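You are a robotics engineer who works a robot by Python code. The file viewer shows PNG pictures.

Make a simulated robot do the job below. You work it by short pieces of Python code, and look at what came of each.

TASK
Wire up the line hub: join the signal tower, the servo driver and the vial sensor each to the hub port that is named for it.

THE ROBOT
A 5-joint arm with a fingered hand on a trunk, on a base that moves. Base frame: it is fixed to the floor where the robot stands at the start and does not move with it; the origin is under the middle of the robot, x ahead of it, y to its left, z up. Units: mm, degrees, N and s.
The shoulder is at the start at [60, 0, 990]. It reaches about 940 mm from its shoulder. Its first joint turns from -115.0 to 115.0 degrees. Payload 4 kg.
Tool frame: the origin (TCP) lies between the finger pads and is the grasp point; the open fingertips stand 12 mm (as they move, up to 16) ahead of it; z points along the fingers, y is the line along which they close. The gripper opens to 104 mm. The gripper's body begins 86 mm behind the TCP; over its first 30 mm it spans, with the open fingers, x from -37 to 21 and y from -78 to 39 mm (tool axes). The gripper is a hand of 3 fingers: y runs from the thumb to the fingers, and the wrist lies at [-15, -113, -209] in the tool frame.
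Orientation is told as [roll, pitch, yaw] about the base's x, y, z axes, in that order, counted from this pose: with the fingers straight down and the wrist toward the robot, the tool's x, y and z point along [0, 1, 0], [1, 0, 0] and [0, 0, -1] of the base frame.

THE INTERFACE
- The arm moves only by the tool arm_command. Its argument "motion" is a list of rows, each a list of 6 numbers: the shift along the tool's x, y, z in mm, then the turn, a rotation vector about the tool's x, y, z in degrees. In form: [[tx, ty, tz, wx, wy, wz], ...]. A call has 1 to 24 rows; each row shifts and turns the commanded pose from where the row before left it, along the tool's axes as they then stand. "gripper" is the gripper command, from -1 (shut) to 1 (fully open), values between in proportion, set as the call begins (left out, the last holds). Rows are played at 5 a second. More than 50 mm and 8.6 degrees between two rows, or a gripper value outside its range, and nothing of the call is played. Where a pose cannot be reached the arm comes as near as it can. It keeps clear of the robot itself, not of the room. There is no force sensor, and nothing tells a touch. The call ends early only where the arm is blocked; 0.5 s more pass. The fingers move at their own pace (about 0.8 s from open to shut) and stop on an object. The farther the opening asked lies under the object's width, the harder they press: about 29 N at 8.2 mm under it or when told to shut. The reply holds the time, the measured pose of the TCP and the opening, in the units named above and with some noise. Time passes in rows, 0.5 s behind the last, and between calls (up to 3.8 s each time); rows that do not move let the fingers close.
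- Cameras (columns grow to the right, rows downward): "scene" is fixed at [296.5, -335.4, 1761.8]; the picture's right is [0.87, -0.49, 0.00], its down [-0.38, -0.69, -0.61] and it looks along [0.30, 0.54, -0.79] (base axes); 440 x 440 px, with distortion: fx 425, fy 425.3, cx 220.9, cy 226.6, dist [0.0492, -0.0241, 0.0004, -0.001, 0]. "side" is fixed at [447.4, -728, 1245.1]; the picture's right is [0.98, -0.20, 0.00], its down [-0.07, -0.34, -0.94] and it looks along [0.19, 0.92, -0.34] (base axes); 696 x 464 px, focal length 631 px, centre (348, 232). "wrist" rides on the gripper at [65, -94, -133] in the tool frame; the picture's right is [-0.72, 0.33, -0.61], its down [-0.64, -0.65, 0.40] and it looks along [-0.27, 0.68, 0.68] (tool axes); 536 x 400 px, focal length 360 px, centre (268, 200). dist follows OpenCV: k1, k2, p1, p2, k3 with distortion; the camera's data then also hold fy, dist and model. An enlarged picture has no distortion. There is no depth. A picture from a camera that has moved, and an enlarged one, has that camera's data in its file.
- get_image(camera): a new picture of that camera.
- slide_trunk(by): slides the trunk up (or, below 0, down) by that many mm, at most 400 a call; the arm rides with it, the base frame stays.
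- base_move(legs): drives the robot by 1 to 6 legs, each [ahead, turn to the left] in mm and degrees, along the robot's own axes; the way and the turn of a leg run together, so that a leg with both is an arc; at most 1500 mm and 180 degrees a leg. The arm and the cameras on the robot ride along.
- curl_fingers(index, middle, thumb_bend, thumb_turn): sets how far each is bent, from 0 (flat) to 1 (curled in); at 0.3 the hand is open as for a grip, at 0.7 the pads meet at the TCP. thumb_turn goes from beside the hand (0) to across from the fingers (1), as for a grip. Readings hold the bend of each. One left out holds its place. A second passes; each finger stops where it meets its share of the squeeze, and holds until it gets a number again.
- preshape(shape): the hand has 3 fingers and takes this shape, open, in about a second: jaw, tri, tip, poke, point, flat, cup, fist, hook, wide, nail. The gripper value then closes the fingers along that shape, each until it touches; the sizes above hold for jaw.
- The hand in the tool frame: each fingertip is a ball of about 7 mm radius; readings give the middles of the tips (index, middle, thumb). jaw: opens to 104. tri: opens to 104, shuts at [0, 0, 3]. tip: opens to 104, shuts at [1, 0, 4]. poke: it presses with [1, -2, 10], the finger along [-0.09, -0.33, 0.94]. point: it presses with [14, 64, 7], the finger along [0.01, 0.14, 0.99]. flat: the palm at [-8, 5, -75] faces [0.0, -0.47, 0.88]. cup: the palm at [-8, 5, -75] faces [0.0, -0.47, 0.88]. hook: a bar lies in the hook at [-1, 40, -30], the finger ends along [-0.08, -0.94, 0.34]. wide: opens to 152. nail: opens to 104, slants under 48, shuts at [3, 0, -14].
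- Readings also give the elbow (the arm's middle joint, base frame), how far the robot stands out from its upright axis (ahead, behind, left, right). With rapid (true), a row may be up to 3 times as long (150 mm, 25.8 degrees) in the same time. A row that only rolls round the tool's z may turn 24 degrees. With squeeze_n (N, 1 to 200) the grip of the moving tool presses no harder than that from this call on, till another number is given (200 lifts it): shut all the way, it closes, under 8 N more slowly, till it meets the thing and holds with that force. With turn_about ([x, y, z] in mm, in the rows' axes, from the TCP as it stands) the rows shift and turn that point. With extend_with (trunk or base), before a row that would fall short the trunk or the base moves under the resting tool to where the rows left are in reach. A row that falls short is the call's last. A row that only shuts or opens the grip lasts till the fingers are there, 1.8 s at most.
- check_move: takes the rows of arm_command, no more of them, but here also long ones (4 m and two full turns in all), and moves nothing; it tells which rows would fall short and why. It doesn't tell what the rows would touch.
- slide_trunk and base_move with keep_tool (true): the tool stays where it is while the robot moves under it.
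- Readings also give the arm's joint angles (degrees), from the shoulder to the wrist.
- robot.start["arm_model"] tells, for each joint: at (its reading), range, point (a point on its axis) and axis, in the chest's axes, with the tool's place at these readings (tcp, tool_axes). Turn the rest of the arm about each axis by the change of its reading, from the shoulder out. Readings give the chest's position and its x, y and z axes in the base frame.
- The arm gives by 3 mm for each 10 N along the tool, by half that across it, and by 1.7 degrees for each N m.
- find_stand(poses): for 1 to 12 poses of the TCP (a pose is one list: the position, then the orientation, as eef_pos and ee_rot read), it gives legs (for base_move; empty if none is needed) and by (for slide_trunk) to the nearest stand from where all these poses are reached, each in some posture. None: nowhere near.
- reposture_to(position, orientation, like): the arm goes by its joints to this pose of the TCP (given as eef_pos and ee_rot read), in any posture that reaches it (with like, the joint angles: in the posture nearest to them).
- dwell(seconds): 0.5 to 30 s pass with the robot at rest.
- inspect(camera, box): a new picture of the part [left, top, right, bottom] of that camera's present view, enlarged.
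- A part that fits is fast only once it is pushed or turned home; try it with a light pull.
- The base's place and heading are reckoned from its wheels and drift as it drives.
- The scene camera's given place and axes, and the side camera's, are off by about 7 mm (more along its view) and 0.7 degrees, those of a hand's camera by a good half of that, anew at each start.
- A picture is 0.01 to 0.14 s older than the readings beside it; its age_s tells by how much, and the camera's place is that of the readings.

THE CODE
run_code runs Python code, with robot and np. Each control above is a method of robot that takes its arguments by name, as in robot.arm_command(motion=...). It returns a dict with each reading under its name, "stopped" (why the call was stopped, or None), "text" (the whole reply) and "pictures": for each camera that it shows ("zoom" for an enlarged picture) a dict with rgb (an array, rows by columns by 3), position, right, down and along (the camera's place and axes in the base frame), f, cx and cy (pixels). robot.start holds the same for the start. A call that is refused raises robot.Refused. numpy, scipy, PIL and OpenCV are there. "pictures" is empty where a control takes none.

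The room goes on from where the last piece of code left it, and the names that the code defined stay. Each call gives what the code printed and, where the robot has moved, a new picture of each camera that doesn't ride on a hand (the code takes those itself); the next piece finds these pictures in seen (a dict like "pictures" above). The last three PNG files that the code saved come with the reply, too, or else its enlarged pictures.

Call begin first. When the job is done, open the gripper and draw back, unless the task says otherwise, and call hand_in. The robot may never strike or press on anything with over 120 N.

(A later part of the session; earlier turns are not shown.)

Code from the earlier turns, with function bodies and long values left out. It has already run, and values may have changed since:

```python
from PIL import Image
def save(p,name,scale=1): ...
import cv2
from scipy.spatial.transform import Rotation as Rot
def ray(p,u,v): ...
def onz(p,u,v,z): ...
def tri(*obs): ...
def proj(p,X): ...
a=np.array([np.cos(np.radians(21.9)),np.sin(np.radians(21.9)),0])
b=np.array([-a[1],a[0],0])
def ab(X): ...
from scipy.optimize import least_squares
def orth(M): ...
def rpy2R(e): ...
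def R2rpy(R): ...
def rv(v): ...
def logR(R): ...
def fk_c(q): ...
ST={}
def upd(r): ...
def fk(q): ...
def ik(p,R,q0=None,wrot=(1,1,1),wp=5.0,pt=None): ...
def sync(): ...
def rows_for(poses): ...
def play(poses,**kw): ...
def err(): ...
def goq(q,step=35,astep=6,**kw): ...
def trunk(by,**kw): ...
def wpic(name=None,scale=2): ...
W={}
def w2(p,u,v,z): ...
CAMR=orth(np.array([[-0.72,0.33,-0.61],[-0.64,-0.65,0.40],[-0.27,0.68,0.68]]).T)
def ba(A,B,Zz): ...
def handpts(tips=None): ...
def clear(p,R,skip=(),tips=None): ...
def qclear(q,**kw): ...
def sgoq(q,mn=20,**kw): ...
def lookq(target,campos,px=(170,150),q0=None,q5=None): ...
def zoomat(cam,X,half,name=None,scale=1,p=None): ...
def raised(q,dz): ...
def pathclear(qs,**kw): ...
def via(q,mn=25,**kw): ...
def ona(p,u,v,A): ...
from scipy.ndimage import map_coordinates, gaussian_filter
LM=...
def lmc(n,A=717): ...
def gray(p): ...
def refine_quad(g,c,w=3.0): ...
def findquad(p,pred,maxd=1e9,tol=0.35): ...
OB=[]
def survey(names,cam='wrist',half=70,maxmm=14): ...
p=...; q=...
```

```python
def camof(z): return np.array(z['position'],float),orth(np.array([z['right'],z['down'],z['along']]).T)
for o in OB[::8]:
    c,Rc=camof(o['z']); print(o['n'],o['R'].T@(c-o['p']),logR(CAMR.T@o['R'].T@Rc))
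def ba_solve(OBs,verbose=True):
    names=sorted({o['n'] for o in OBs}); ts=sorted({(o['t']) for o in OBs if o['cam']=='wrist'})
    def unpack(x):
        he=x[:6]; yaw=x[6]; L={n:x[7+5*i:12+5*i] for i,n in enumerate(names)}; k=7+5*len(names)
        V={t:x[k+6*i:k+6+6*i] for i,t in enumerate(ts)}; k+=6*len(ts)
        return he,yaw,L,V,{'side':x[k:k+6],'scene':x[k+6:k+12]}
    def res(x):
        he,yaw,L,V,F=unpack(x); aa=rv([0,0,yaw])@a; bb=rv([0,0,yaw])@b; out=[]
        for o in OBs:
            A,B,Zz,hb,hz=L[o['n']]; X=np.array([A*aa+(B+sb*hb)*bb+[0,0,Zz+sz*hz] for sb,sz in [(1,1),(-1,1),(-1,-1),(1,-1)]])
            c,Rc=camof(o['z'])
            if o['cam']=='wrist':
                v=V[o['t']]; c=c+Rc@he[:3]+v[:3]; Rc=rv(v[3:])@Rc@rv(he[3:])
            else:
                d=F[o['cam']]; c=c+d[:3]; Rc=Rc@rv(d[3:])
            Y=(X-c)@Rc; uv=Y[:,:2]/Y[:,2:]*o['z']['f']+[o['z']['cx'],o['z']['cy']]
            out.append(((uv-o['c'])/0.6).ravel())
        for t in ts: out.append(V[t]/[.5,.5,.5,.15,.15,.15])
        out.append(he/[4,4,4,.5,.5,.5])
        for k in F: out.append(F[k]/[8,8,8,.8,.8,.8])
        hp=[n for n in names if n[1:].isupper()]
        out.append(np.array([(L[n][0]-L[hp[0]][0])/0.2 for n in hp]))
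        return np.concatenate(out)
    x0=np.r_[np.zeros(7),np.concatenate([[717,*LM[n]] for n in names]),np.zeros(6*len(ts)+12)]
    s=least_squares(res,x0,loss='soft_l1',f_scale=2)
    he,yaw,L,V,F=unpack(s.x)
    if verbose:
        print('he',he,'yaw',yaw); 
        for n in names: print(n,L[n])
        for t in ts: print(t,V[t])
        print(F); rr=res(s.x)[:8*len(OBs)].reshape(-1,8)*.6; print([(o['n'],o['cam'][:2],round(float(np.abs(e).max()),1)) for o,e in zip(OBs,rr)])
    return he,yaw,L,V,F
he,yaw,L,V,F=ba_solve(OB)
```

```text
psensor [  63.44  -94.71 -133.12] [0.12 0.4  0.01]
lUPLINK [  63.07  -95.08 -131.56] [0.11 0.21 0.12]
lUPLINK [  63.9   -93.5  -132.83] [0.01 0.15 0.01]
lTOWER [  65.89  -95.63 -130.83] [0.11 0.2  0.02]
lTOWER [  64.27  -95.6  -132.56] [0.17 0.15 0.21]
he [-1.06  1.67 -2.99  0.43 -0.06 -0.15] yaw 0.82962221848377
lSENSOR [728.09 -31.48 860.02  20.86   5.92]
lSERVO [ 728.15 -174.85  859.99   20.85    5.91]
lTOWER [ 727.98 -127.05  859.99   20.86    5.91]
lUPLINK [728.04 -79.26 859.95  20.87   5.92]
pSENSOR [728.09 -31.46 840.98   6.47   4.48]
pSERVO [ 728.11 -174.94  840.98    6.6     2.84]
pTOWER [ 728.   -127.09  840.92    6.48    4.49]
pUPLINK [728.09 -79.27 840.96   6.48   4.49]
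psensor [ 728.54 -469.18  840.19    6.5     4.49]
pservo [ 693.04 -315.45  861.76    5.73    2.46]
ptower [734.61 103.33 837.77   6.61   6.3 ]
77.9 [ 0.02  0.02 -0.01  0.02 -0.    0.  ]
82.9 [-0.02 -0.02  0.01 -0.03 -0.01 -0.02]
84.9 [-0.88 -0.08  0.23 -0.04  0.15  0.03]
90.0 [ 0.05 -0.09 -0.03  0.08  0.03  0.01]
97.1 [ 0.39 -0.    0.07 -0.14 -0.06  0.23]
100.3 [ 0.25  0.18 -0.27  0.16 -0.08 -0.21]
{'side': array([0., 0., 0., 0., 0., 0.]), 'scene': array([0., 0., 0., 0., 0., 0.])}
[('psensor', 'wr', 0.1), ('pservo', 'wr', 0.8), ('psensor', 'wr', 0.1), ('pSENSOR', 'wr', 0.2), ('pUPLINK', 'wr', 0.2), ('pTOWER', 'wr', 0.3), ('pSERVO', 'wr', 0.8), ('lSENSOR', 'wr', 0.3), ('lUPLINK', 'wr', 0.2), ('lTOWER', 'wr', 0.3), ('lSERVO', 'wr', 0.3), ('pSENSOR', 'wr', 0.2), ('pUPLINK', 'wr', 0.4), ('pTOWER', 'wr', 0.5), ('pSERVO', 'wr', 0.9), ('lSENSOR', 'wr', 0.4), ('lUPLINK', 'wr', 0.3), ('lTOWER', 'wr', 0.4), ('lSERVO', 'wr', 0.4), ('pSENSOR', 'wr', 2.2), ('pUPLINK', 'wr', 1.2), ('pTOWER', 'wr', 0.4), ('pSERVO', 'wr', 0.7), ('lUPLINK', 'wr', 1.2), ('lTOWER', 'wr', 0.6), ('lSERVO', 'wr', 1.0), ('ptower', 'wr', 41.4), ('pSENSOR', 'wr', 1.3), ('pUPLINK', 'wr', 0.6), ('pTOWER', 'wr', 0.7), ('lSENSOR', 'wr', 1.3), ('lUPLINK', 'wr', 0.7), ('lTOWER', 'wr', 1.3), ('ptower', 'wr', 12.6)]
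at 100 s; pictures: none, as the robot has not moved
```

```python
OB=[o for o in OB if o['n']!='ptower']
a=rv([0,0,yaw])@a; b=rv([0,0,yaw])@b
FA=728.
for n in L:
    if n not in('ptower','pservo'): LM[n]=tuple(L[n][1:])
LM['pservo']=(-322,841,6.6,2.84); LM['ptower']=(102,841,6.48,4.49)
def lmc(n,A=None):
    A=FA if A is None else A
    B,Zz,hb,hz=LM[n]; return np.array([ba(A,B+sb*hb,Zz+sz*hz) for sb,sz in [(1,1),(-1,1),(-1,-1),(1,-1)]])
TZ=806.
OBS={'hub':(728,815,-210,4,873),'servo':(728,805,-368,-276,888),'sensor':(728,805,-515,-423,922),'towerb':(728,802,62,142,873),'tower':(740,790,77,127,1055),
 'rack':(560,700,0,200,862),'tray':(475,570,-222,-105,842),'box':(412,535,198,285,845),'lid':(485,630,385,505,845),'table':(365,890,-600,536,TZ),'wall':(895,1500,-2000,2000,3000)}
for tb,cp,q5,px in [(100,(520,120,1090),-60,(180,130)),(100,(500,60,1000),-90,(200,130)),(-320,(520,-300,1080),-20,(180,130)),(-400,(520,-380,1050),-100,(180,130))]:
    q=lookq(ba(728,tb,841),ba(*cp),q0=[ST['q'][0],25,110,0,q5],px=px,q5=q5)
    try: via(q,mn=40)
    except Exception as e: print(e); continue
    p=survey(list(LM),maxmm=10)
via([20,0,110,40,0])
survey(list(LM),cam='side',half=58,maxmm=25); survey(list(LM),cam='scene',half=37,maxmm=25)
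he,yaw,L,V,F=ba_solve(OB)
```

```text
look q [-25.75  24.79 108.17  14.29  -2.11] cam [ 522.55   80.57 1089.44] tcp [611.74  20.04 951.12] (71.3, 'fmid', 'tower')
got ['pSENSOR', 'pSERVO', 'lSENSOR', 'ptower']
look q [-28.62  30.01 111.84 -11.95 -56.71] cam [503.15  41.73 999.13] tcp [664.39  18.32 934.31] (28.3, 'tip1', 'tower')
got ['pSENSOR', 'pUPLINK', 'lSENSOR', 'ptower']
look q [  4.97  37.47  82.52  22.6  -63.33] cam [ 535.46 -265.61 1082.84] tcp [ 646.7  -361.97  987.5 ] (78.3, 'tip0', 'servo')
got ['pservo', 'psensor']
look q [   5.24   41.84   81.87    9.86 -106.3 ] cam [ 538.91 -338.56 1052.96] tcp [ 688.23 -402.57  986.96] (49.9, 'tip0', 'sensor')
got ['pservo', 'psensor']
got ['pSENSOR', 'pUPLINK', 'pTOWER', 'pSERVO', 'lSENSOR', 'lUPLINK', 'lTOWER', 'lSERVO', 'pservo', 'psensor', 'ptower']
got ['pSENSOR', 'pUPLINK', 'pTOWER', 'pSERVO', 'lSENSOR', 'lUPLINK', 'lTOWER', 'lSERVO', 'pservo', 'psensor', 'ptower']
he [-0.14  2.16 -4.15  0.45 -0.19 -0.11] yaw -0.03368580237235496
lSENSOR [728.28 -31.25 860.14  20.96   5.94]
lSERVO [ 728.31 -175.34  860.13   20.97    5.94]
lTOWER [ 728.29 -127.3   860.15   20.96    5.94]
lUPLINK [728.29 -79.27 860.14  20.96   5.95]
pSENSOR [728.26 -31.25 841.1    6.51   4.51]
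pSERVO [ 728.12 -175.4   841.16    6.57    2.85]
pTOWER [ 728.18 -127.32  841.1     6.52    4.52]
pUPLINK [728.24 -79.28 841.13   6.52   4.52]
psensor [ 728.11 -468.52  841.3     6.5     4.5 ]
pservo [ 728.17 -318.43  841.16    6.63    2.82]
ptower [728.11 101.87 841.12   6.47   4.48]
77.9 [-0.02  0.07 -0.03  0.03  0.02  0.02]
82.9 [-0.03  0.06  0.19 -0.01 -0.09  0.  ]
84.9 [-0.91 -0.27  0.16 -0.05  0.08  0.01]
90.0 [ 0.08 -0.02  0.09 -0.01 -0.03 -0.09]
97.1 [ 0.04 -0.03  0.06 -0.   -0.05  0.02]
100.3 [ 0.15  0.11  0.08 -0.01 -0.1   0.01]
102.6 [-0.22  0.03  0.02  0.13  0.11  0.14]
105.1 [ 0.59  0.05 -0.51  0.04  0.05 -0.08]
108.0 [ 0.12 -0.13  0.   -0.11 -0.07  0.03]
110.0 [ 0.04  0.14 -0.12  0.08  0.04 -0.02]
{'side': array([-3.57, -6.24,  1.05,  0.15,  0.17, -0.18]), 'scene': array([ 1.68,  3.47, -4.52,  0.52, -0.71,  0.28])}
[('psensor', 'wr', 0.1), ('pservo', 'wr', 0.9), ('psensor', 'wr', 0.1), ('pSENSOR', 'wr', 0.2), ('pUPLINK', 'wr', 0.1), ('pTOWER', 'wr', 0.2), ('pSERVO', 'wr', 0.9), ('lSENSOR', 'wr', 0.2), ('lUPLINK', 'wr', 0.1), ('lTOWER', 'wr', 0.1), ('lSERVO', 'wr', 0.2), ('pSENSOR', 'wr', 0.2), ('pUPLINK', 'wr', 0.3), ('pTOWER', 'wr', 0.3), ('pSERVO', 'wr', 1.2), ('lSENSOR', 'wr', 0.2), ('lUPLINK', 'wr', 0.1), ('lTOWER', 'wr', 0.1), ('lSERVO', 'wr', 0.2), ('pSENSOR', 'wr', 0.3), ('pUPLINK', 'wr', 0.4), ('pTOWER', 'wr', 0.3), ('pSERVO', 'wr', 1.0), ('lUPLINK', 'wr', 0.1), ('lTOWER', 'wr', 0.2), ('lSERVO', 'wr', 0.2), ('pSENSOR', 'wr', 0.1), ('pUPLINK', 'wr', 0.1), ('pTOWER', 'wr', 0.1), ('lSENSOR', 'wr', 0.1), ('lUPLINK', 'wr', 0.2), ('lTOWER', 'wr', 0.1), ('pSENSOR', 'wr', 0.3), ('pSERVO', 'wr', 5.4), ('lSENSOR', 'wr', 14.6), ('ptower', 'wr', 0.3), ('pSENSOR', 'wr', 0.1), ('pUPLINK', 'wr', 0.1), ('lSENSOR', 'wr', 0.2), ('ptower', 'wr', 0.2), ('pservo', 'wr',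 1.1), ('psensor', 'wr', 0.1), ('pservo', 'wr', 0.9), ('psensor', 'wr', 0.1), ('pSENSOR', 'si', 0.2), ('pUPLINK', 'si', 0.6), ('pTOWER', 'si', 0.6), ('pSERVO', 'si', 0.5), ('lSENSOR', 'si', 0.2), ('lUPLINK', 'si', 0.2), ('lTOWER', 'si', 0.3), ('lSERVO', 'si', 0.2), ('pservo', 'si', 0.9), ('psensor', 'si', 0.1), ('ptower', 'si', 0.5), ('pSENSOR', 'sc', 0.4), ('pUPLINK', 'sc', 0.3), ('pTOWER', 'sc', 0.3), ('pSERVO', 'sc', 0.5), ('lSENSOR', 'sc', 0.2), ('lUPLINK', 'sc', 0.2), ('lTOWER', 'sc', 0.2), ('lSERVO', 'sc', 0.2), ('pservo', 'sc', 0.6), ('psensor', 'sc', 0.1), ('ptower', 'sc', 0.8)]
at 115 s; pictures: scene, side, 177_zoom.png, 178_zoom.png, 179_zoom.png
```

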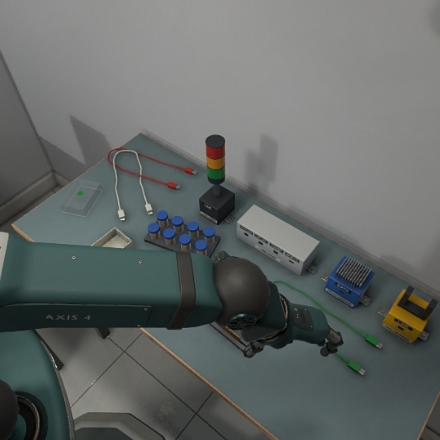

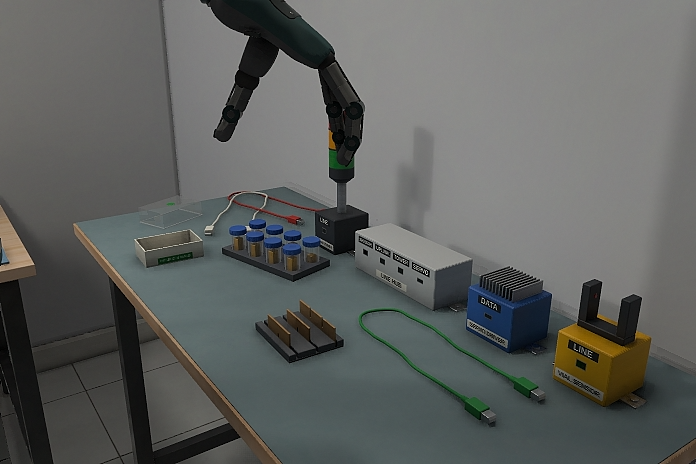

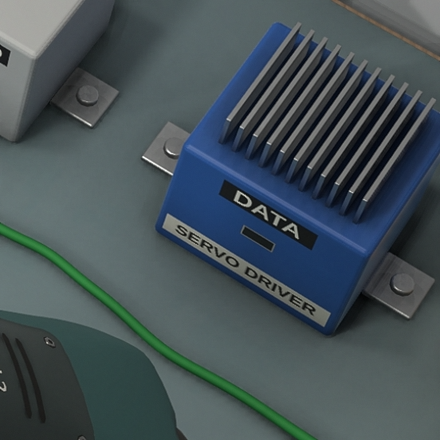

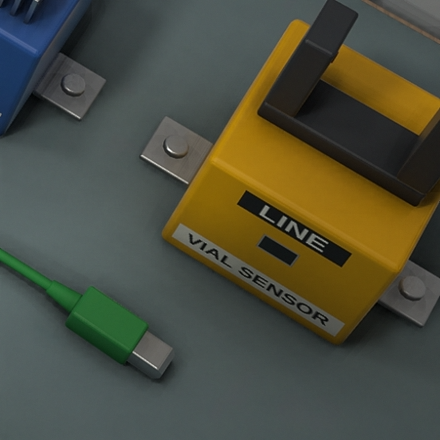

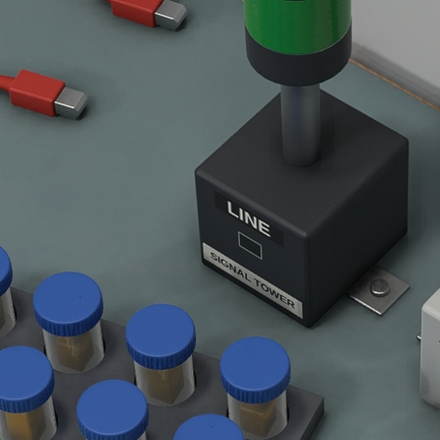

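```python
a=rv([0,0,yaw])@a; b=rv([0,0,yaw])@b; FA=728.2
for n in L: LM[n]=tuple(L[n][1:])
HE=he.copy(); FC={k:v.copy() for k,v in F.items()}
DR={'R':np.eye(3),'t':np.zeros(3)}   # true room -> present odometry frame
def fixcam(p,cam):
    p=dict(p); c,Rc=camof(p)
    if cam=='wrist':
        c=c+Rc@HE[:3]; Rc=Rc@rv(HE[3:]); c=DR['R'].T@(c-DR['t']); Rc=DR['R'].T@Rc
    else: c=c+FC[cam][:3]; Rc=Rc@rv(FC[cam][3:])
    p['position']=c;p['right'],p['down'],p['along']=Rc.T; return p
FIX={k:fixcam(robot.start['pictures'][k],k) for k in('side','scene')}
def wpic(name=None,scale=2):
    p=fixcam(robot.get_image(camera='wrist')['pictures']['wrist'],'wrist')
    if name: save(p,name,scale)
    return p
def zoomat(cam,X,half,name=None,scale=1,p=None):
    if p is None: p=wpic() if cam=='wrist' else FIX[cam]
    if 'dist' in p:
        Y=(np.array(X)-p['position'])@camof(p)[1]
        u,v=cv2.projectPoints(Y[None],np.zeros(3),np.zeros(3),np.array([[p['f'],0,p['cx']],[0,p['fy'],p['cy']],[0,0,1]]),np.array(p['dist'],float))[0][0,0]
    else: u,v=proj(p,X)
    H,Wd=p['rgb'].shape[:2]; hw=half; hh=half*H/Wd
    u=min(max(u,hw),Wd-hw); v=min(max(v,hh),H-hh)
    z=fixcam(robot.inspect(camera=cam,box=[int(round(u-hw)),int(round(v-hh)),int(round(u+hw)),int(round(v+hh))])['pictures']['zoom'],cam)
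    if name: save(z,name,scale)
    return z
def bright(p,g=0.55):
    q=dict(p); q['rgb']=(255*(np.asarray(p['rgb'])/255.)**g).astype(np.uint8); return q
def sheet(ps,name,h=520,g=None):
    ims=[]
    for p in ps:
        if g: p=bright(p,g)
        im=Image.fromarray(np.asarray(p['rgb']).astype(np.uint8)); ims.append(im.resize((int(im.width*h/im.height),h),Image.LANCZOS))
    o=Image.new('RGB',(sum(i.width for i in ims),h)); x=0
    for i in ims: o.paste(i,(x,0)); x+=i.width
    o.save(name)
q=lookq(ba(728,-240,841),ba(520,-240,900),q0=[0,25,110,-20,-60],px=(150,190),q5=-90)
print(qclear(q))
```

```text
look q [ -11.09   49.26  109.29  -50.1  -126.14] cam [ 530.23 -194.1   899.78] tcp [ 705.58 -195.05  900.81] (-7.0, 'tip0', 'hub')
(-7.0, 'tip0', 'hub')
at 115 s; pictures: none, as the robot has not moved
```

```python
q=lookq(ba(728,-240,841),ba(440,-250,900),q0=[0,25,110,-20,-60],px=(150,190),q5=-70)
via(q,mn=30)
p=wpic('a.png')
zs=[zoomat('wrist',lmc(n).mean(0),24,p=p) for n in('pSERVO','pservo','pTOWER')]
sheet(zs,'b.png',400,g=0.4)
```

```text
look q [ -11.41   45.97  125.12  -66.7  -132.78] cam [ 454.36 -181.14  899.88] tcp [ 629.36 -174.74  908.93] (20.8, 'kn', 'tray')
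at 121 s; pictures: scene, side, a.png, b.png
```

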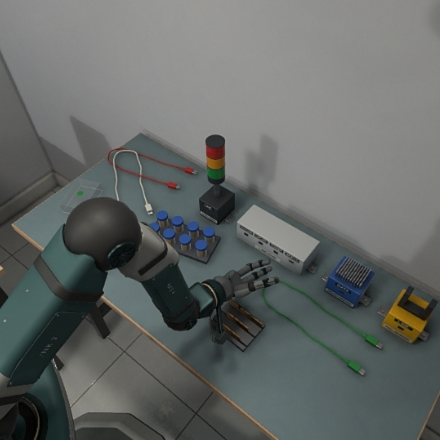

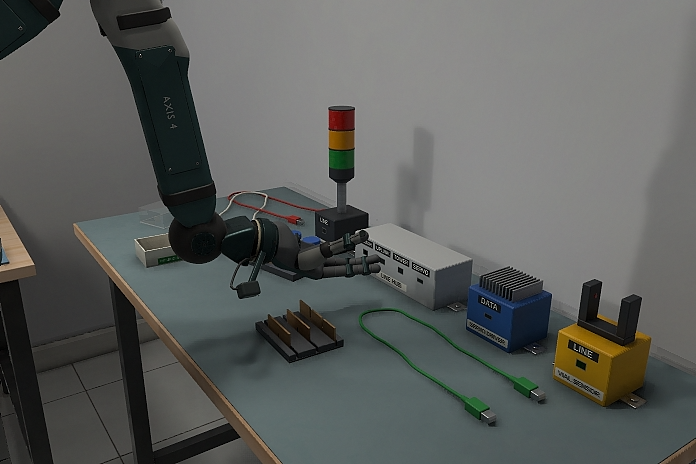

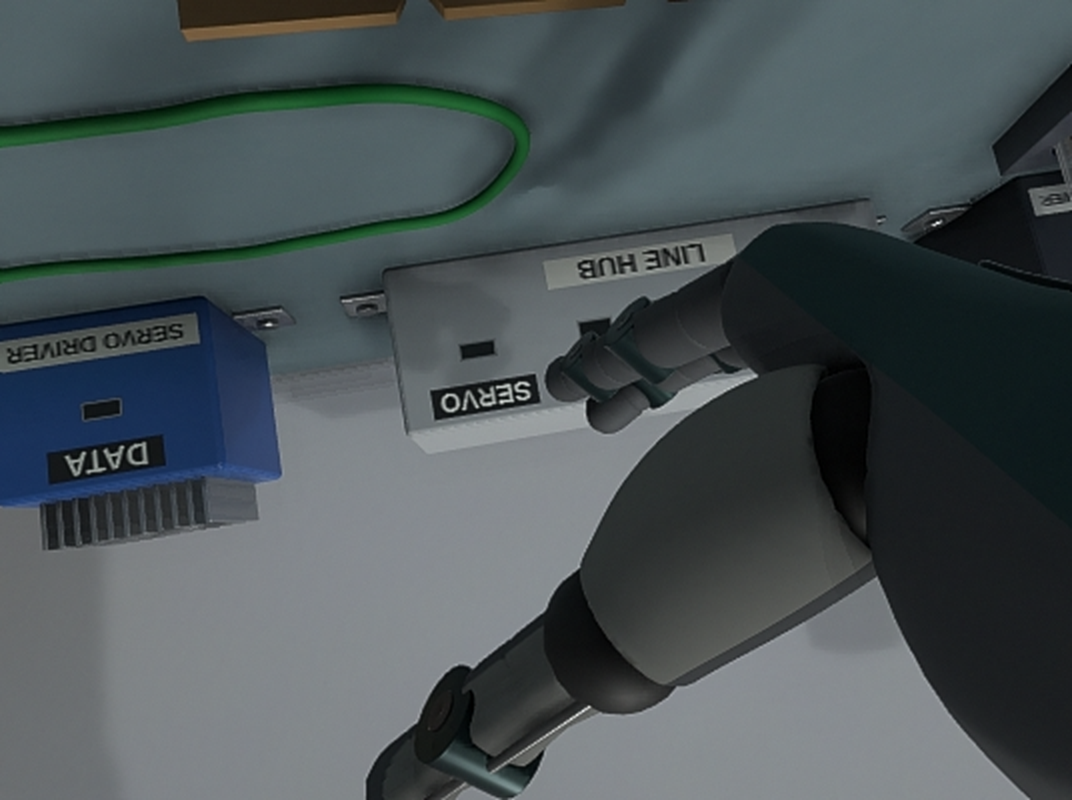

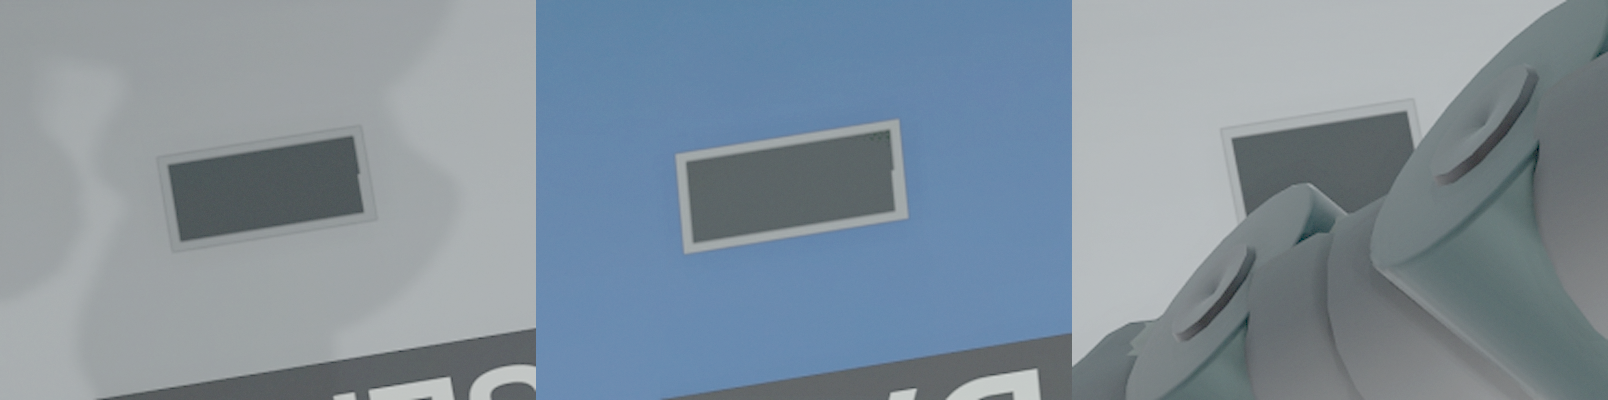

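```python
def via(q,mn=30,**kw):
    q=np.array(q,float); ce=clear(*fk(q))
    if ce[0]<mn: raise Exception('target clearance %s'%(ce,))
    lim=min(mn,clear(*fk(ST['q']))[0]-1)
    for dz in (0,50,100,150,200):
        qs=[ST['q'],q] if dz==0 else [ST['q'],raised(ST['q'],dz),raised(q,dz),q]
        c=pathclear(qs)
        if c[0]>=lim and lim>5:
            for qq in qs[1:]:
                sync(); r=goq(qq,**kw)
            return r
    raise Exception('no way %s'%(c,))
sync(); goq(raised(ST['q'],150))
q=lookq(ba(620,300,812),ba(440,190,1010),q0=[-50,25,110,10,-30],px=(170,150),q5=-30)
via(q,mn=35)
p=W['w1']=wpic('a.png')
```

```text
look q [-47.4   28.37 113.67  -6.43 -40.59] cam [ 436.26  197.57 1010.22] tcp [586.69 208.9  920.82] (50.2, 'tip2', 'rack')
at 126 s; pictures: scene, side, a.png
```

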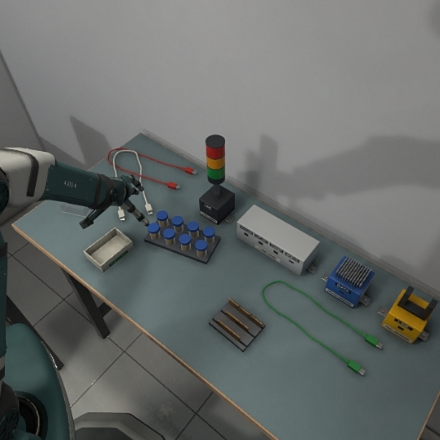

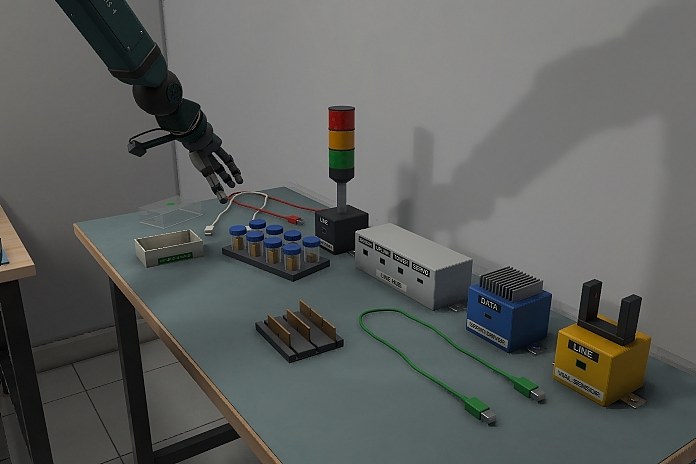

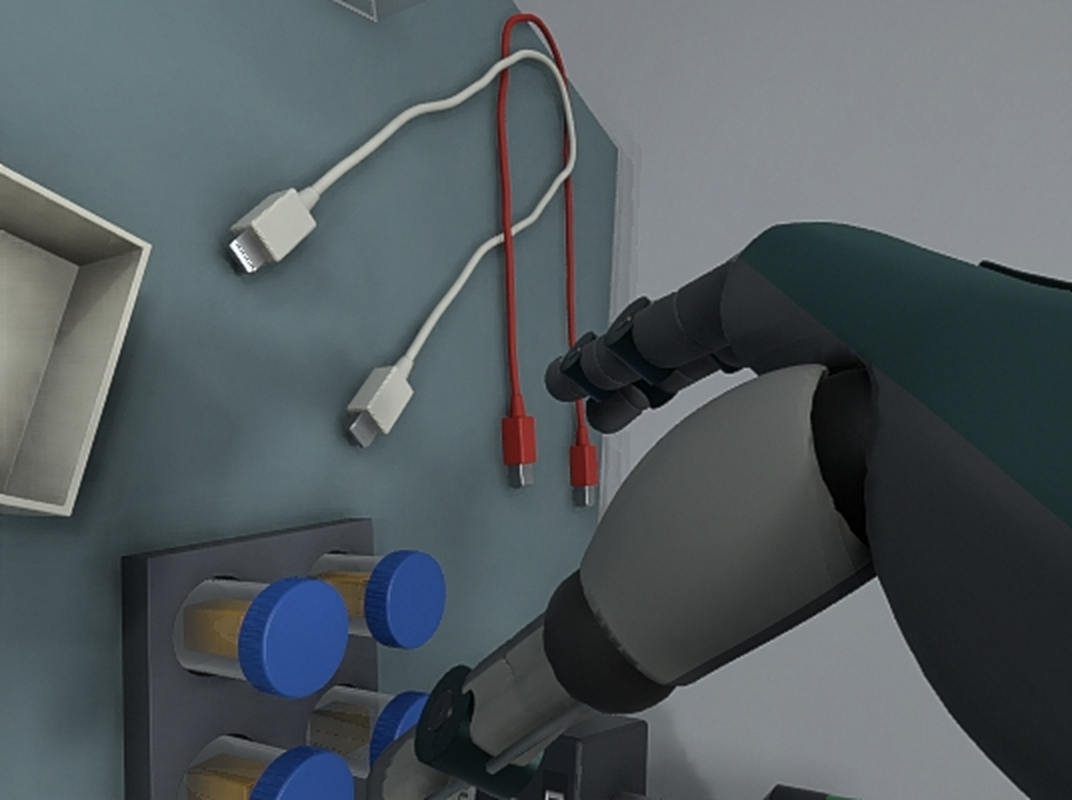

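```python
def zpx(cam,u,v,half,p=None):
    H,Wd={'wrist':(400,536),'side':(464,696),'scene':(440,440)}[cam]; hw=half; hh=half*H/Wd
    u=min(max(u,hw),Wd-hw); v=min(max(v,hh),H-hh)
    return fixcam(robot.inspect(camera=cam,box=[int(round(u-hw)),int(round(v-hh)),int(round(u+hw)),int(round(v+hh))])['pictures']['zoom'],cam)
W['w1a']=zpx('wrist',135,113,42); save(W['w1a'],'a.png',2)
W['w1b']=zpx('wrist',190,200,42); save(W['w1b'],'b.png',2)
W['w1c']=zpx('wrist',272,228,42); save(bright(W['w1c'],.7),'c.png',2)
```

```text
at 126 s; pictures: a.png, b.png, c.png
```

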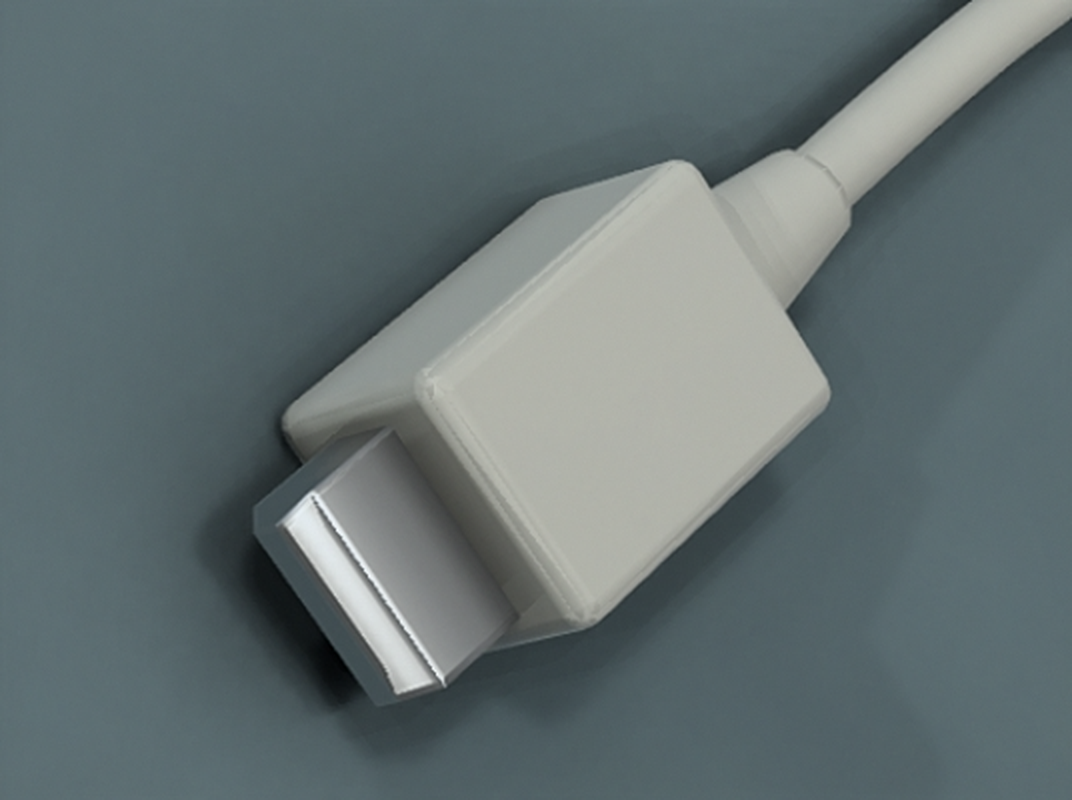

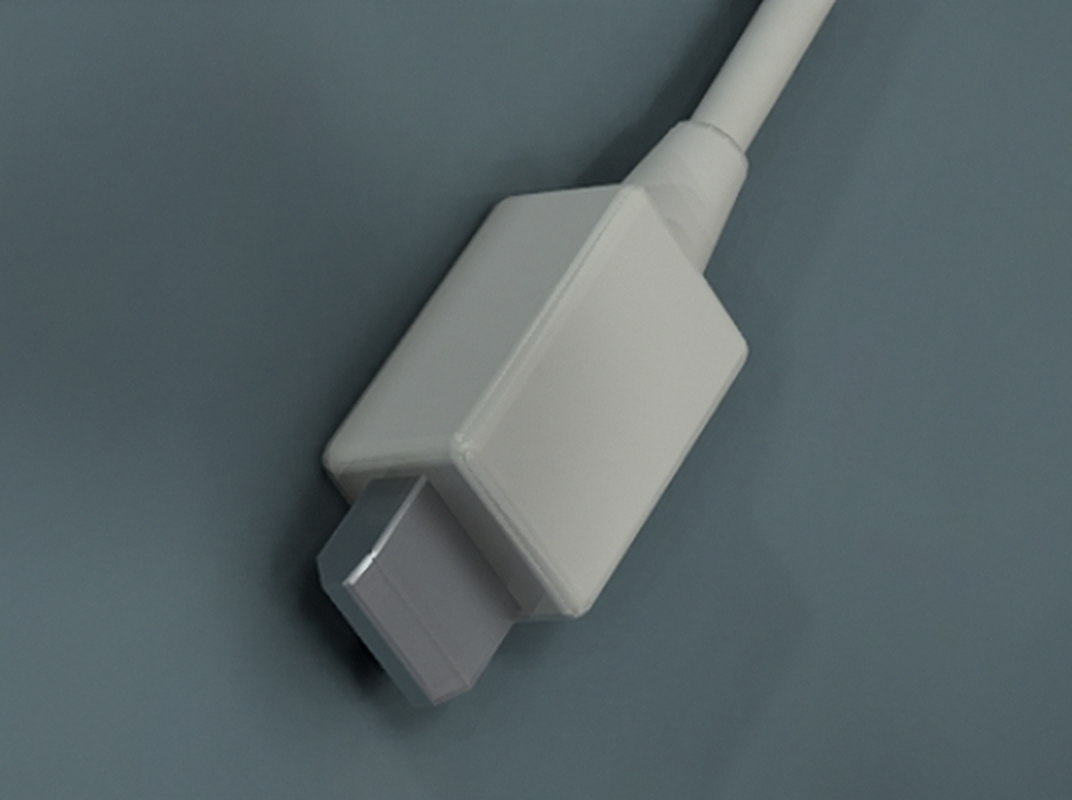

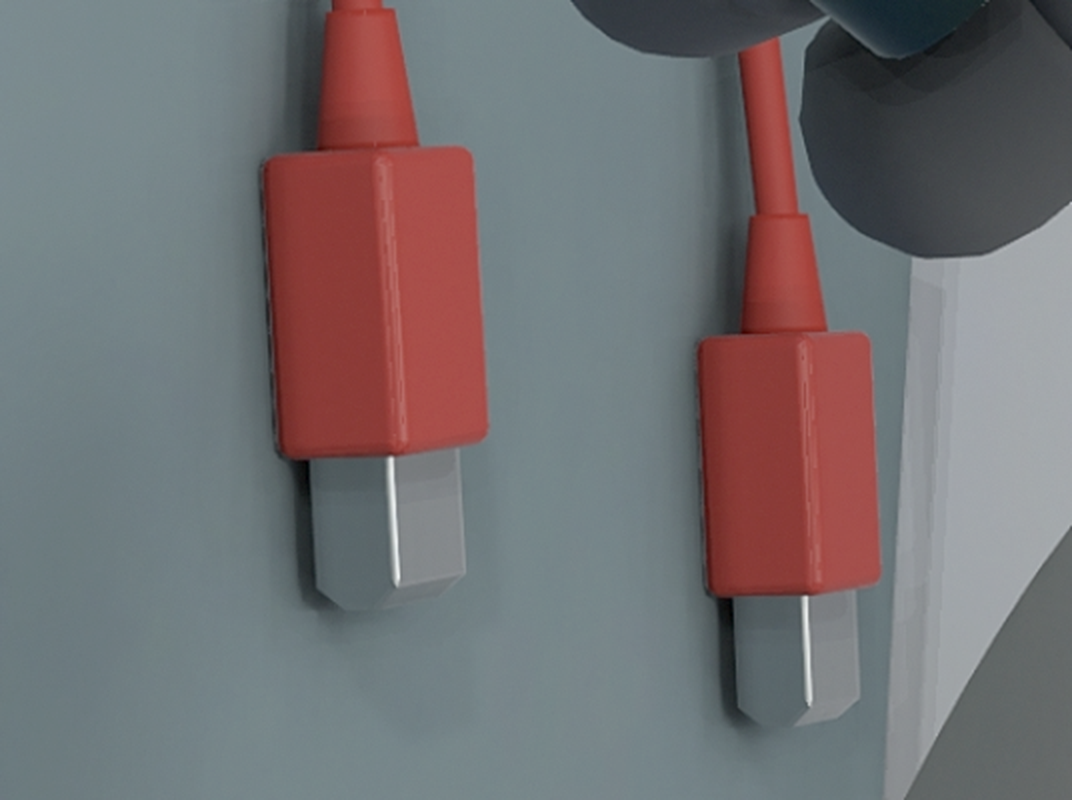

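```python
from scipy.spatial import ConvexHull
from PIL import ImageDraw
DIM={'L':dict(Lb=25,Wb=16,Hb=13,Ln=13,Wn=12,Hn=8,cl=2.0,ci=1.5,r=1.0),'D':dict(Lb=25,Wb=16,Hb=12,Ln=11,Wn=12,Hn=4.6,cl=2.0,ci=1.0,r=1.0)}
def polys(d):
    r=d['r']; out=[]
    def ring(u,w,h): return [(u,w/2,h/2),(u,-w/2,h/2),(u,-w/2,-h/2),(u,w/2,-h/2)]
    out.append((np.array([ring(-d['Lb']+r,d['Wb']-2*r,d['Hb']-2*r),ring(-r,d['Wb']-2*r,d['Hb']-2*r)]),r))
    rn=0.3
    out.append((np.array([ring(0,d['Wn']-2*rn,d['Hn']-2*rn),ring(d['Ln']-d['cl'],d['Wn']-2*rn,d['Hn']-2*rn),ring(d['Ln']-rn,d['Wn']-2*d['ci']-2*rn,d['Hn']-2*d['ci']-2*rn)]),rn))
    return out
def edges(d):
    E=[]
    for k,(G,r) in enumerate(polys(d)):
        m=len(G); N={}
        for j in range(m-1):
            for i in range(4):
                n=np.cross(G[j,(i+1)%4]-G[j,i],G[j+1,i]-G[j,i]); n/=np.linalg.norm(n)
                if n[1:]@(G[j,i]+G[j,(i+1)%4])[1:]<0:n=-n
                N[j,i]=n
        for j in range(m-1):
            for i in range(4): E.append((k,G[j,i],G[j+1,i],N[j,(i-1)%4],N[j,i],r))
        for j in range(m):
            if k==1 and j==0: continue
            for i in range(4): E.append((k,G[j,i],G[j,(i+1)%4],N[j-1,i] if j>0 else np.array([-1.,0,0]),N[j,i] if j<m-1 else np.array([1.,0,0]),r))
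    return E
def hitbox(P,c,lo,hi):
    d=c-P; t0=(np.array(lo)-P)/d; t1=(np.array(hi)-P)/d
    tn=np.minimum(t0,t1).max(1); tf=np.maximum(t0,t1).min(1); return (tf>np.maximum(tn,0))&(tn<1)
def samples(d,c,sel=None,sil_only=False):
    out=[];S=[]
    for ei,(k,P0,P1,n1,n2,r) in enumerate(edges(d)):
        v=c-(P0+P1)/2; v/=np.linalg.norm(v); t=(P1-P0); ln=np.linalg.norm(t); t/=ln
        if sel is not None:
            if ei not in sel: continue
            sil,ss=sel[ei]
        else:
            f1,f2=n1@v>0,n2@v>0
            if not(f1 or f2): continue
            sil=f1!=f2
            if sil_only and not sil: continue
            if not sil and (min(n1@v,n2@v)<0.15 or n1@n2>0.9): continue
            ss=np.linspace(.1,.9,max(2,int(ln/1.2)))
        if sil:
            n=np.cross(t,v); n/=np.linalg.norm(n); n*=np.sign(n@(n1+n2))
        else: n=(n1+n2)/np.linalg.norm(n1+n2)
        P=P0+ss[:,None]*(P1-P0)+r*n
        if sel is None:
            if k==0: m=hitbox(P,c,[0,-d['Wn']/2,-d['Hn']/2],[d['Ln'],d['Wn']/2,d['Hn']/2])|hitbox(P,c,[-d['Lb']-12,-4.5,-4.5],[-d['Lb'],4.5,4.5])
            else: m=hitbox(P,c,[-d['Lb'],-d['Wb']/2,-d['Hb']/2],[0,d['Wb']/2,d['Hb']/2])
            P=P[~m];ss=ss[~m]
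            if len(P)==0: continue
        out.append((ei,k,sil,ss,P,t,n))
    return out
def projn(p,X):
    Y=(X-p['position'])@np.array([p['right'],p['down'],p['along']]).T; return Y[:,:2]/Y[:,2:]*p['f']+[p['cx']-.5,p['cy']-.5]
def colmask(rgb,col):
    r,g,b_=rgb[...,0],rgb[...,1],rgb[...,2]
    if col=='g': return (g>1.45*r)&(g>1.3*b_)
    if col=='r': return (r>1.6*g)&(r>1.6*b_)
    return (r>=0.93*b_)&(r+g+b_>150)
def fitplug(pics,pos,R,kind,col,dims=(),ranges=(3,1.5,0.8,0.5),prior=None,occ=None,verbose=True):
    d=dict(DIM[kind]); pos=np.array(pos,float); R=R.copy()
    ims=[gaussian_filter(np.asarray(p['rgb']).astype(float),(0.9,0.9,0)) for p in pics]
    for rg in ranges:
        M=[]
        for p,im in zip(pics,ims):
            c=R.T@(p['position']-pos); ppm=p['f']/np.linalg.norm(c); sel={};Q=[];Nn=[];Wt=[]
            for ei,k,sil,ss,P,t,n in samples(d,c):
                X=pos+P@R.T; uv=projn(p,X); tt=projn(p,X+R@t)-uv; tt/=np.linalg.norm(tt,axis=1)[:,None]; nn=np.c_[-tt[:,1],tt[:,0]]
                if sil: nn*=np.sign(((projn(p,X+R@n)-uv)*nn).sum(1))[:,None]
                w=max(rg*ppm,2.5); ds=np.arange(-w,w+.01,0.5); G=uv[:,None]+ds[None,:,None]*nn[:,None]
                val=np.stack([map_coordinates(im[...,ch],[G[...,1],G[...,0]],order=1,mode='nearest') for ch in range(3)],-1)
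                gr=np.linalg.norm(np.gradient(np.log(val+12),axis=1),axis=2)*2
                sc=gr*np.exp(-0.5*(ds/w)**2)
                if k==0 and sil:
                    sh=max(3,int(0.35*ppm*2)); cm=colmask(val,col).astype(float); ix=np.arange(len(ds))
                    ins=cm[:,np.clip(ix-sh,0,len(ds)-1)]; outs=cm[:,np.clip(ix+sh,0,len(ds)-1)]
                    sc=sc*(ins if col!='w' else 0.3+0.7*ins)*(1-(0.9 if col!='w' else 0.5)*outs)
                j=sc.argmax(1); ii=np.arange(len(j)); st=sc[ii,j]
                jj=np.clip(j,1,len(ds)-2); y0,y1,y2=gr[ii,jj-1],gr[ii,jj],gr[ii,jj+1]; off=ds[jj]+0.5*np.clip(0.5*(y0-y2)/(y0-2*y1+y2-1e-9),-1,1)
                ok=(st>0.025)&(j>0)&(j<len(ds)-1)&(uv[:,0]>2)&(uv[:,1]>2)&(uv[:,0]<im.shape[1]-3)&(uv[:,1]<im.shape[0]-3)
                if occ is not None: ok&=~occ(p,X)
                if ok.sum()==0: continue
                sel[ei]=(sil,ss[ok]); Q.append((uv+off[:,None]*nn)[ok]); Nn.append(nn[ok]); Wt.append(np.minimum(st[ok]/0.08,1)*(1 if sil else 0.4)/np.hypot(0.12*ppm,0.35))
            if Q: M.append((p,sel,np.concatenate(Q),np.concatenate(Nn),np.concatenate(Wt)))
        def un(x):
            dd=dict(d)
            for i,kk in enumerate(dims): dd[kk]+=x[6+i]
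            return pos+x[:3],R@rv(x[3:6]),dd
        def res(x):
            pp,RR,dd=un(x); o=[]
            for p,sel,Q,Nn,Wt in M:
                P=np.concatenate([s[4] for s in samples(dd,RR.T@(p['position']-pp),sel)])
                o.append(((projn(p,pp+P@RR.T)-Q)*Nn).sum(1)*Wt)
            if prior is not None: o.append(prior(pp,RR,dd))
            o.append(x*0.05)
            return np.concatenate(o)
        s=least_squares(res,np.zeros(6+len(dims)),loss='cauchy',f_scale=max(1,rg*2),max_nfev=25,diff_step=None)
        pos,R,d=un(s.x)
    e=np.abs(s.fun); 
    try: sd=np.sqrt(np.diag(np.linalg.inv(s.jac.T@s.jac)))[:6]*2.5
    except: sd=None
    if verbose: print('fit',ab(pos),'ypr',ypr(R),'n',[len(m[2]) for m in M],'inl %.2f'%(e<2).mean(),'sd',sd,{k:round(d[k],2) for k in dims})
    return pos,R,d
def TR(): return np.array([a,b,[0,0,1]]).T
def ypr(R): return Rot.from_matrix(TR().T@R).as_euler('ZYX',degrees=True)
def Rypr(y,p=0,r=0): return TR()@Rot.from_euler('ZYX',[y,p,r],degrees=True).as_matrix()
def overlay(pics,pos,R,d,name,h=480,g=0.7):
    o=[]
    for p in pics:
        s=h/p['rgb'].shape[0]; im=Image.fromarray(np.asarray(bright(p,g)['rgb'])).resize((int(p['rgb'].shape[1]*s),h),Image.LANCZOS); dr=ImageDraw.Draw(im)
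        for ei,k,sil,ss,P,t,n in samples(d,R.T@(p['position']-pos)):
            for u,v in (projn(p,pos+P@R.T)+.5)*s: dr.ellipse([u-1.2,v-1.2,u+1.2,v+1.2],fill=(255,255,0) if sil else (0,200,255))
        o.append({'rgb':np.asarray(im)})
    sheet(o,name,h)
X=[onz(W['w1a'],u/2,v/2,818) for u,v in [(425,385),(590,615),(825,395),(683,168)]]
print([ab(x) for x in X]); f=(X[0]+X[1])/2; dv=f-(X[2]+X[3])/2; y0=np.degrees(np.arctan2(dv@b,dv@a))
ps=[W['w1a'],zoomat('side',f,30),zoomat('scene',f,20)]
flat=lambda pp,RR,dd: ypr(RR)[1:]*2
pos,R,d=fitplug(ps,f-[0,0,6],Rypr(y0),'D','w',ranges=(3,2,1.5))
pos,R,d=fitplug(ps,pos,R,'D','w',dims=('Lb','Wb','Hb','Ln','Wn','Hn','cl','ci'),ranges=(2,1.5,1,.6,.4))
overlay(ps,pos,R,d,'a.png')
```

```text
[array([568.27, 302.35, 818.  ]), array([580.63, 295.19, 818.  ]), array([593.27, 314.85, 818.  ]), array([581.17, 322.41, 818.  ])]
fit [577.18 301.17 809.29] ypr [-123.37   -2.9     0.37] n [149, 165, 122] inl 0.65 sd [0.06 0.14 0.12 0.51 0.29 0.19] {}
fit [576.32 299.82 808.94] ypr [-122.63   -0.98    0.32] n [104, 126, 106] inl 0.94 sd [0.09 0.23 0.13 0.6  0.51 0.25] {'Lb': np.float64(27.35), 'Wb': np.float64(15.85), 'Hb': np.float64(10.74), 'Ln': np.float64(9.71), 'Wn': np.float64(12.82), 'Hn': np.float64(2.34), 'cl': np.float64(7.2), 'ci': np.float64(1.01)}
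at 126 s; pictures: a.png
```

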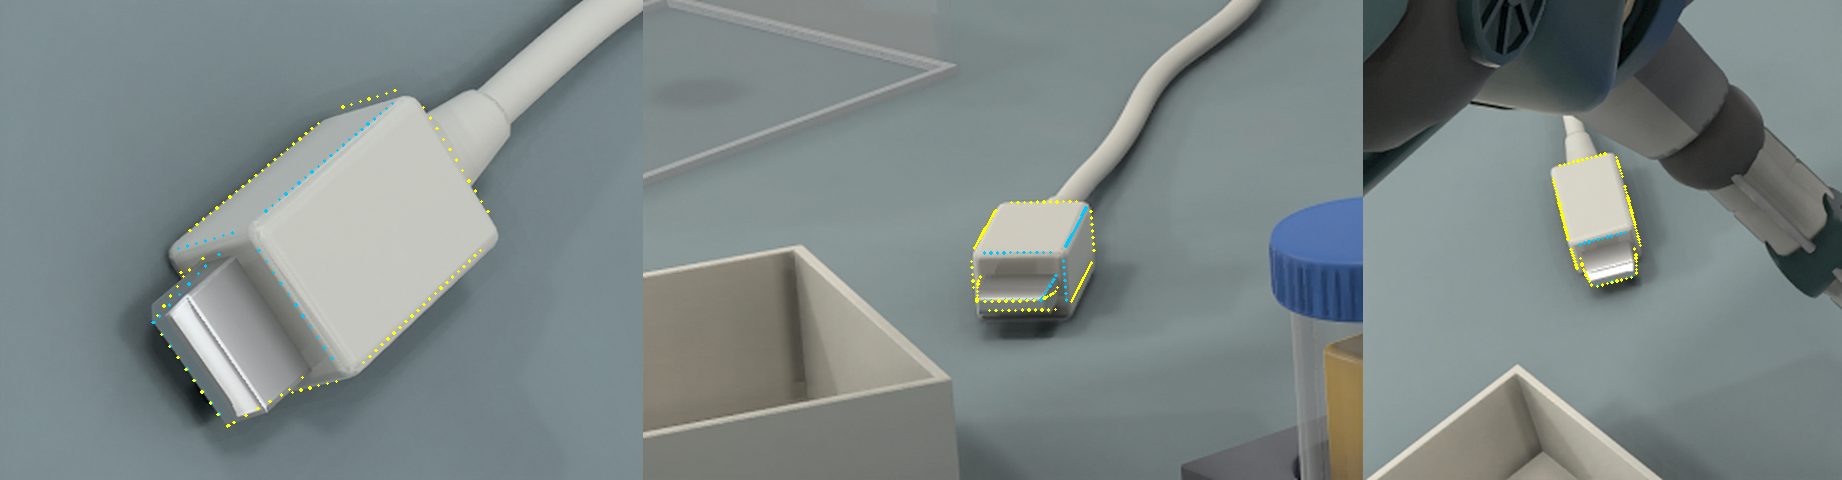

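```python
def fitplug(pics,pos,R,kind,col,dims=(),ranges=(3,2,1.2,0.7,0.4),prior=None,occ=None,verbose=True,sig=None,d0=None):
    d=dict(DIM[kind]) if d0 is None else dict(d0); pos=np.array(pos,float); R=R.copy(); nv=len(pics)
    sig=np.array([0.7]*nv if sig is None else sig,float); SH=np.zeros((nv,2))
    ims=[gaussian_filter(np.asarray(p['rgb']).astype(float),(0.9,0.9,0)) for p in pics]
    def shifted(p,s):
        q=dict(p); q['position']=p['position']+s[0]*p['right']+s[1]*p['down']; return q
    for rg in ranges:
        M=[]
        for iv,(p0,im) in enumerate(zip(pics,ims)):
            p=shifted(p0,SH[iv])
            c=R.T@(p['position']-pos); ppm=p['f']/np.linalg.norm(c); sel={};Q=[];Nn=[];Wt=[]
            for ei,k,sil,ss,P,t,n in samples(d,c):
                X=pos+P@R.T; uv=projn(p,X); tt=projn(p,X+R@t)-uv; tt/=np.linalg.norm(tt,axis=1)[:,None]; nn=np.c_[-tt[:,1],tt[:,0]]
                if sil: nn*=np.sign(((projn(p,X+R@n)-uv)*nn).sum(1))[:,None]
                w=max(rg*ppm,2.5); ds=np.arange(-w,w+.01,0.5); G=uv[:,None]+ds[None,:,None]*nn[:,None]
                val=np.stack([map_coordinates(im[...,ch],[G[...,1],G[...,0]],order=1,mode='nearest') for ch in range(3)],-1)
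                gr=np.linalg.norm(np.gradient(np.log(val+12),axis=1),axis=2)*2
                sc=gr*np.exp(-0.5*(ds/w)**2)
                if k==0 and sil:
                    sh=max(4,int(0.35*ppm*2)); cm=colmask(val,col).astype(float); ix=np.arange(len(ds))
                    ins=cm[:,np.clip(ix-sh,0,len(ds)-1)]; outs=cm[:,np.clip(ix+sh,0,len(ds)-1)]
                    sc=sc*(ins if col!='w' else 0.3+0.7*ins)*(1-(0.9 if col!='w' else 0.5)*outs)
                j=sc.argmax(1); ii=np.arange(len(j)); st=sc[ii,j]
                jj=np.clip(j,1,len(ds)-2); y0,y1,y2=gr[ii,jj-1],gr[ii,jj],gr[ii,jj+1]; off=ds[jj]+0.5*np.clip(0.5*(y0-y2)/(y0-2*y1+y2-1e-9),-1,1)
                ok=(st>0.025)&(j>0)&(j<len(ds)-1)&(uv[:,0]>2)&(uv[:,1]>2)&(uv[:,0]<im.shape[1]-3)&(uv[:,1]<im.shape[0]-3)
                if occ is not None: ok&=~occ(p,X)
                if ok.sum()==0: continue
                sel[ei]=(sil,ss[ok]); Q.append((uv+off[:,None]*nn)[ok]); Nn.append(nn[ok]); Wt.append(np.minimum(st[ok]/0.08,1)*(1 if sil else 0.35)*(1 if k==0 or rg<1.5 else 0.3)/np.hypot(0.12*ppm,0.35))
            if Q: M.append((iv,sel,np.concatenate(Q),np.concatenate(Nn),np.concatenate(Wt)))
        fs=max(1,rg*2)
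        def un(x):
            dd=dict(d)
            for i,kk in enumerate(dims): dd[kk]+=x[6+i]
            return pos+x[:3],R@rv(x[3:6]),dd,SH+x[6+len(dims):].reshape(nv,2)
        def res(x,raw=False):
            pp,RR,dd,sh=un(x); o=[]
            for iv,sel,Q,Nn,Wt in M:
                p=shifted(pics[iv],sh[iv])
                P=np.concatenate([s[4] for s in samples(dd,RR.T@(p['position']-pp),sel)])
                e=((projn(p,pp+P@RR.T)-Q)*Nn).sum(1)*Wt
                o.append(e if raw else 0.4*np.sign(e)*fs*np.sqrt(np.log1p((e/fs)**2)))
            if raw: return np.concatenate(o)
            if prior is not None: o.append(prior(pp,RR,dd))
            o.append((sh/sig[:,None]).ravel()); o.append(x*0.05); o.append(np.array([(dd[k]-DIM[kind][k])*0.7 for k in dims]))
            return np.concatenate(o)
        s=least_squares(res,np.zeros(6+len(dims)+2*nv),max_nfev=15)
        e=np.abs(res(s.x,True))
        pos,R,d,SH=un(s.x)
    try: sd=np.sqrt(np.diag(np.linalg.inv(s.jac.T@s.jac)))[:6]
    except: sd=None
    if verbose: print('fit',ab(pos),'ypr',ypr(R),'n',[len(m[2]) for m in M],'inl %.2f'%(e<2).mean(),'sd',sd,'sh',SH.ravel(),{k:round(float(d[k]),2) for k in dims})
    global LASTP; LASTP=[shifted(p,s_) for p,s_ in zip(pics,SH)]
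    return pos,R,d
DIM['D'].update(Lb=26,Wb=16,Hb=12,Ln=11)
pos,R,d=fitplug(ps,f-[0,0,7],Rypr(y0),'D','w',sig=[2,2,2],prior=flat)
pos,R,d=fitplug(ps,pos,R,'D','w',dims=('Lb','Wb','Hb','Ln','Wn','Hn'),sig=[2,2,2],prior=flat)
overlay(LASTP,pos,R,d,'a.png')
for k,pts,nm in [('g1a',[(465,247),(612,140),(784,443),(648,556)],'b.png'),('g1b',[(462,165),(650,25),(882,343),(707,486)],'c.png')]:
    p=fixcam(W[k],'wrist'); X=[onz(p,u/2,v/2,816) for u,v in pts]; fg=(X[2]+X[3])/2; dv=fg-(X[0]+X[1])/2; yy=np.degrees(np.arctan2(dv@b,dv@a))
    pg=[p,zoomat('side',fg,40),zoomat('scene',fg,25)]
    pos,R,d=fitplug(pg,fg-[0,0,6],Rypr(yy),'L','g',sig=[1,1,1],prior=flat)
    pos,R,d=fitplug(pg,pos,R,'L','g',dims=('Lb','Wb','Hb','Ln','Wn','Hn','cl','ci'),sig=[1,1,1],prior=flat)
    overlay(LASTP,pos,R,d,nm)
```

```text
fit [576.51 299.64 808.53] ypr [-122.69    0.45    0.31] n [141, 170, 127] inl 0.94 sd [1.   1.29 1.22 0.34 0.26 0.17] sh [-0.21  0.21 -0.1  -0.32  0.39  0.01] {}
fit [577.87 301.68 806.58] ypr [-122.64    0.42    0.16] n [139, 162, 123] inl 0.98 sd [1.01 1.71 1.53 0.35 0.33 0.19] sh [-0.09 -0.7   0.57  0.45  0.41 -0.3 ] {'Lb': 26.21, 'Wb': 16.05, 'Hb': 12.35, 'Ln': 9.67, 'Wn': 11.79, 'Hn': 2.52}
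fit [ 678.47 -444.    807.36] ypr [-91.93  -0.09  -0.06] n [125, 135, 130] inl 0.93 sd [0.78 0.67 1.02 0.39 0.32 0.31] sh [-0.11 -0.23  0.29  0.35 -0.05 -0.05] {}
fit [ 678.5  -444.09  807.38] ypr [-92.45  -0.32   0.3 ] n [132, 154, 123] inl 0.99 sd [0.81 0.72 1.09 0.38 0.32 0.28] sh [-0.07 -0.17  0.18  0.28  0.1   0.07] {'Lb': 25.74, 'Wb': 15.53, 'Hb': 12.82, 'Ln': 13.24, 'Wn': 12.17, 'Hn': 7.95, 'cl': 2.15, 'ci': 2.07}
fit [ 598.76 -440.57  806.69] ypr [-91.9   -0.03   0.23] n [122, 127, 130] inl 0.93 sd [0.67 0.65 1.02 0.4  0.3  0.25] sh [ 0.01 -0.49  0.37  0.74 -0.08 -0.04] {}
fit [ 598.26 -440.62  807.76] ypr [-92.32  -0.04   0.07] n [135, 149, 122] inl 0.97 sd [0.69 0.68 1.08 0.36 0.31 0.22] sh [ 0.07 -0.13 -0.11 -0.02  0.06  0.11] {'Lb': 25.7, 'Wb': 15.66, 'Hb': 12.6, 'Ln': 13.21, 'Wn': 12.03, 'Hn': 8.03, 'cl': 2.16, 'ci': 1.95}
at 126 s; pictures: a.png, b.png, c.png
```

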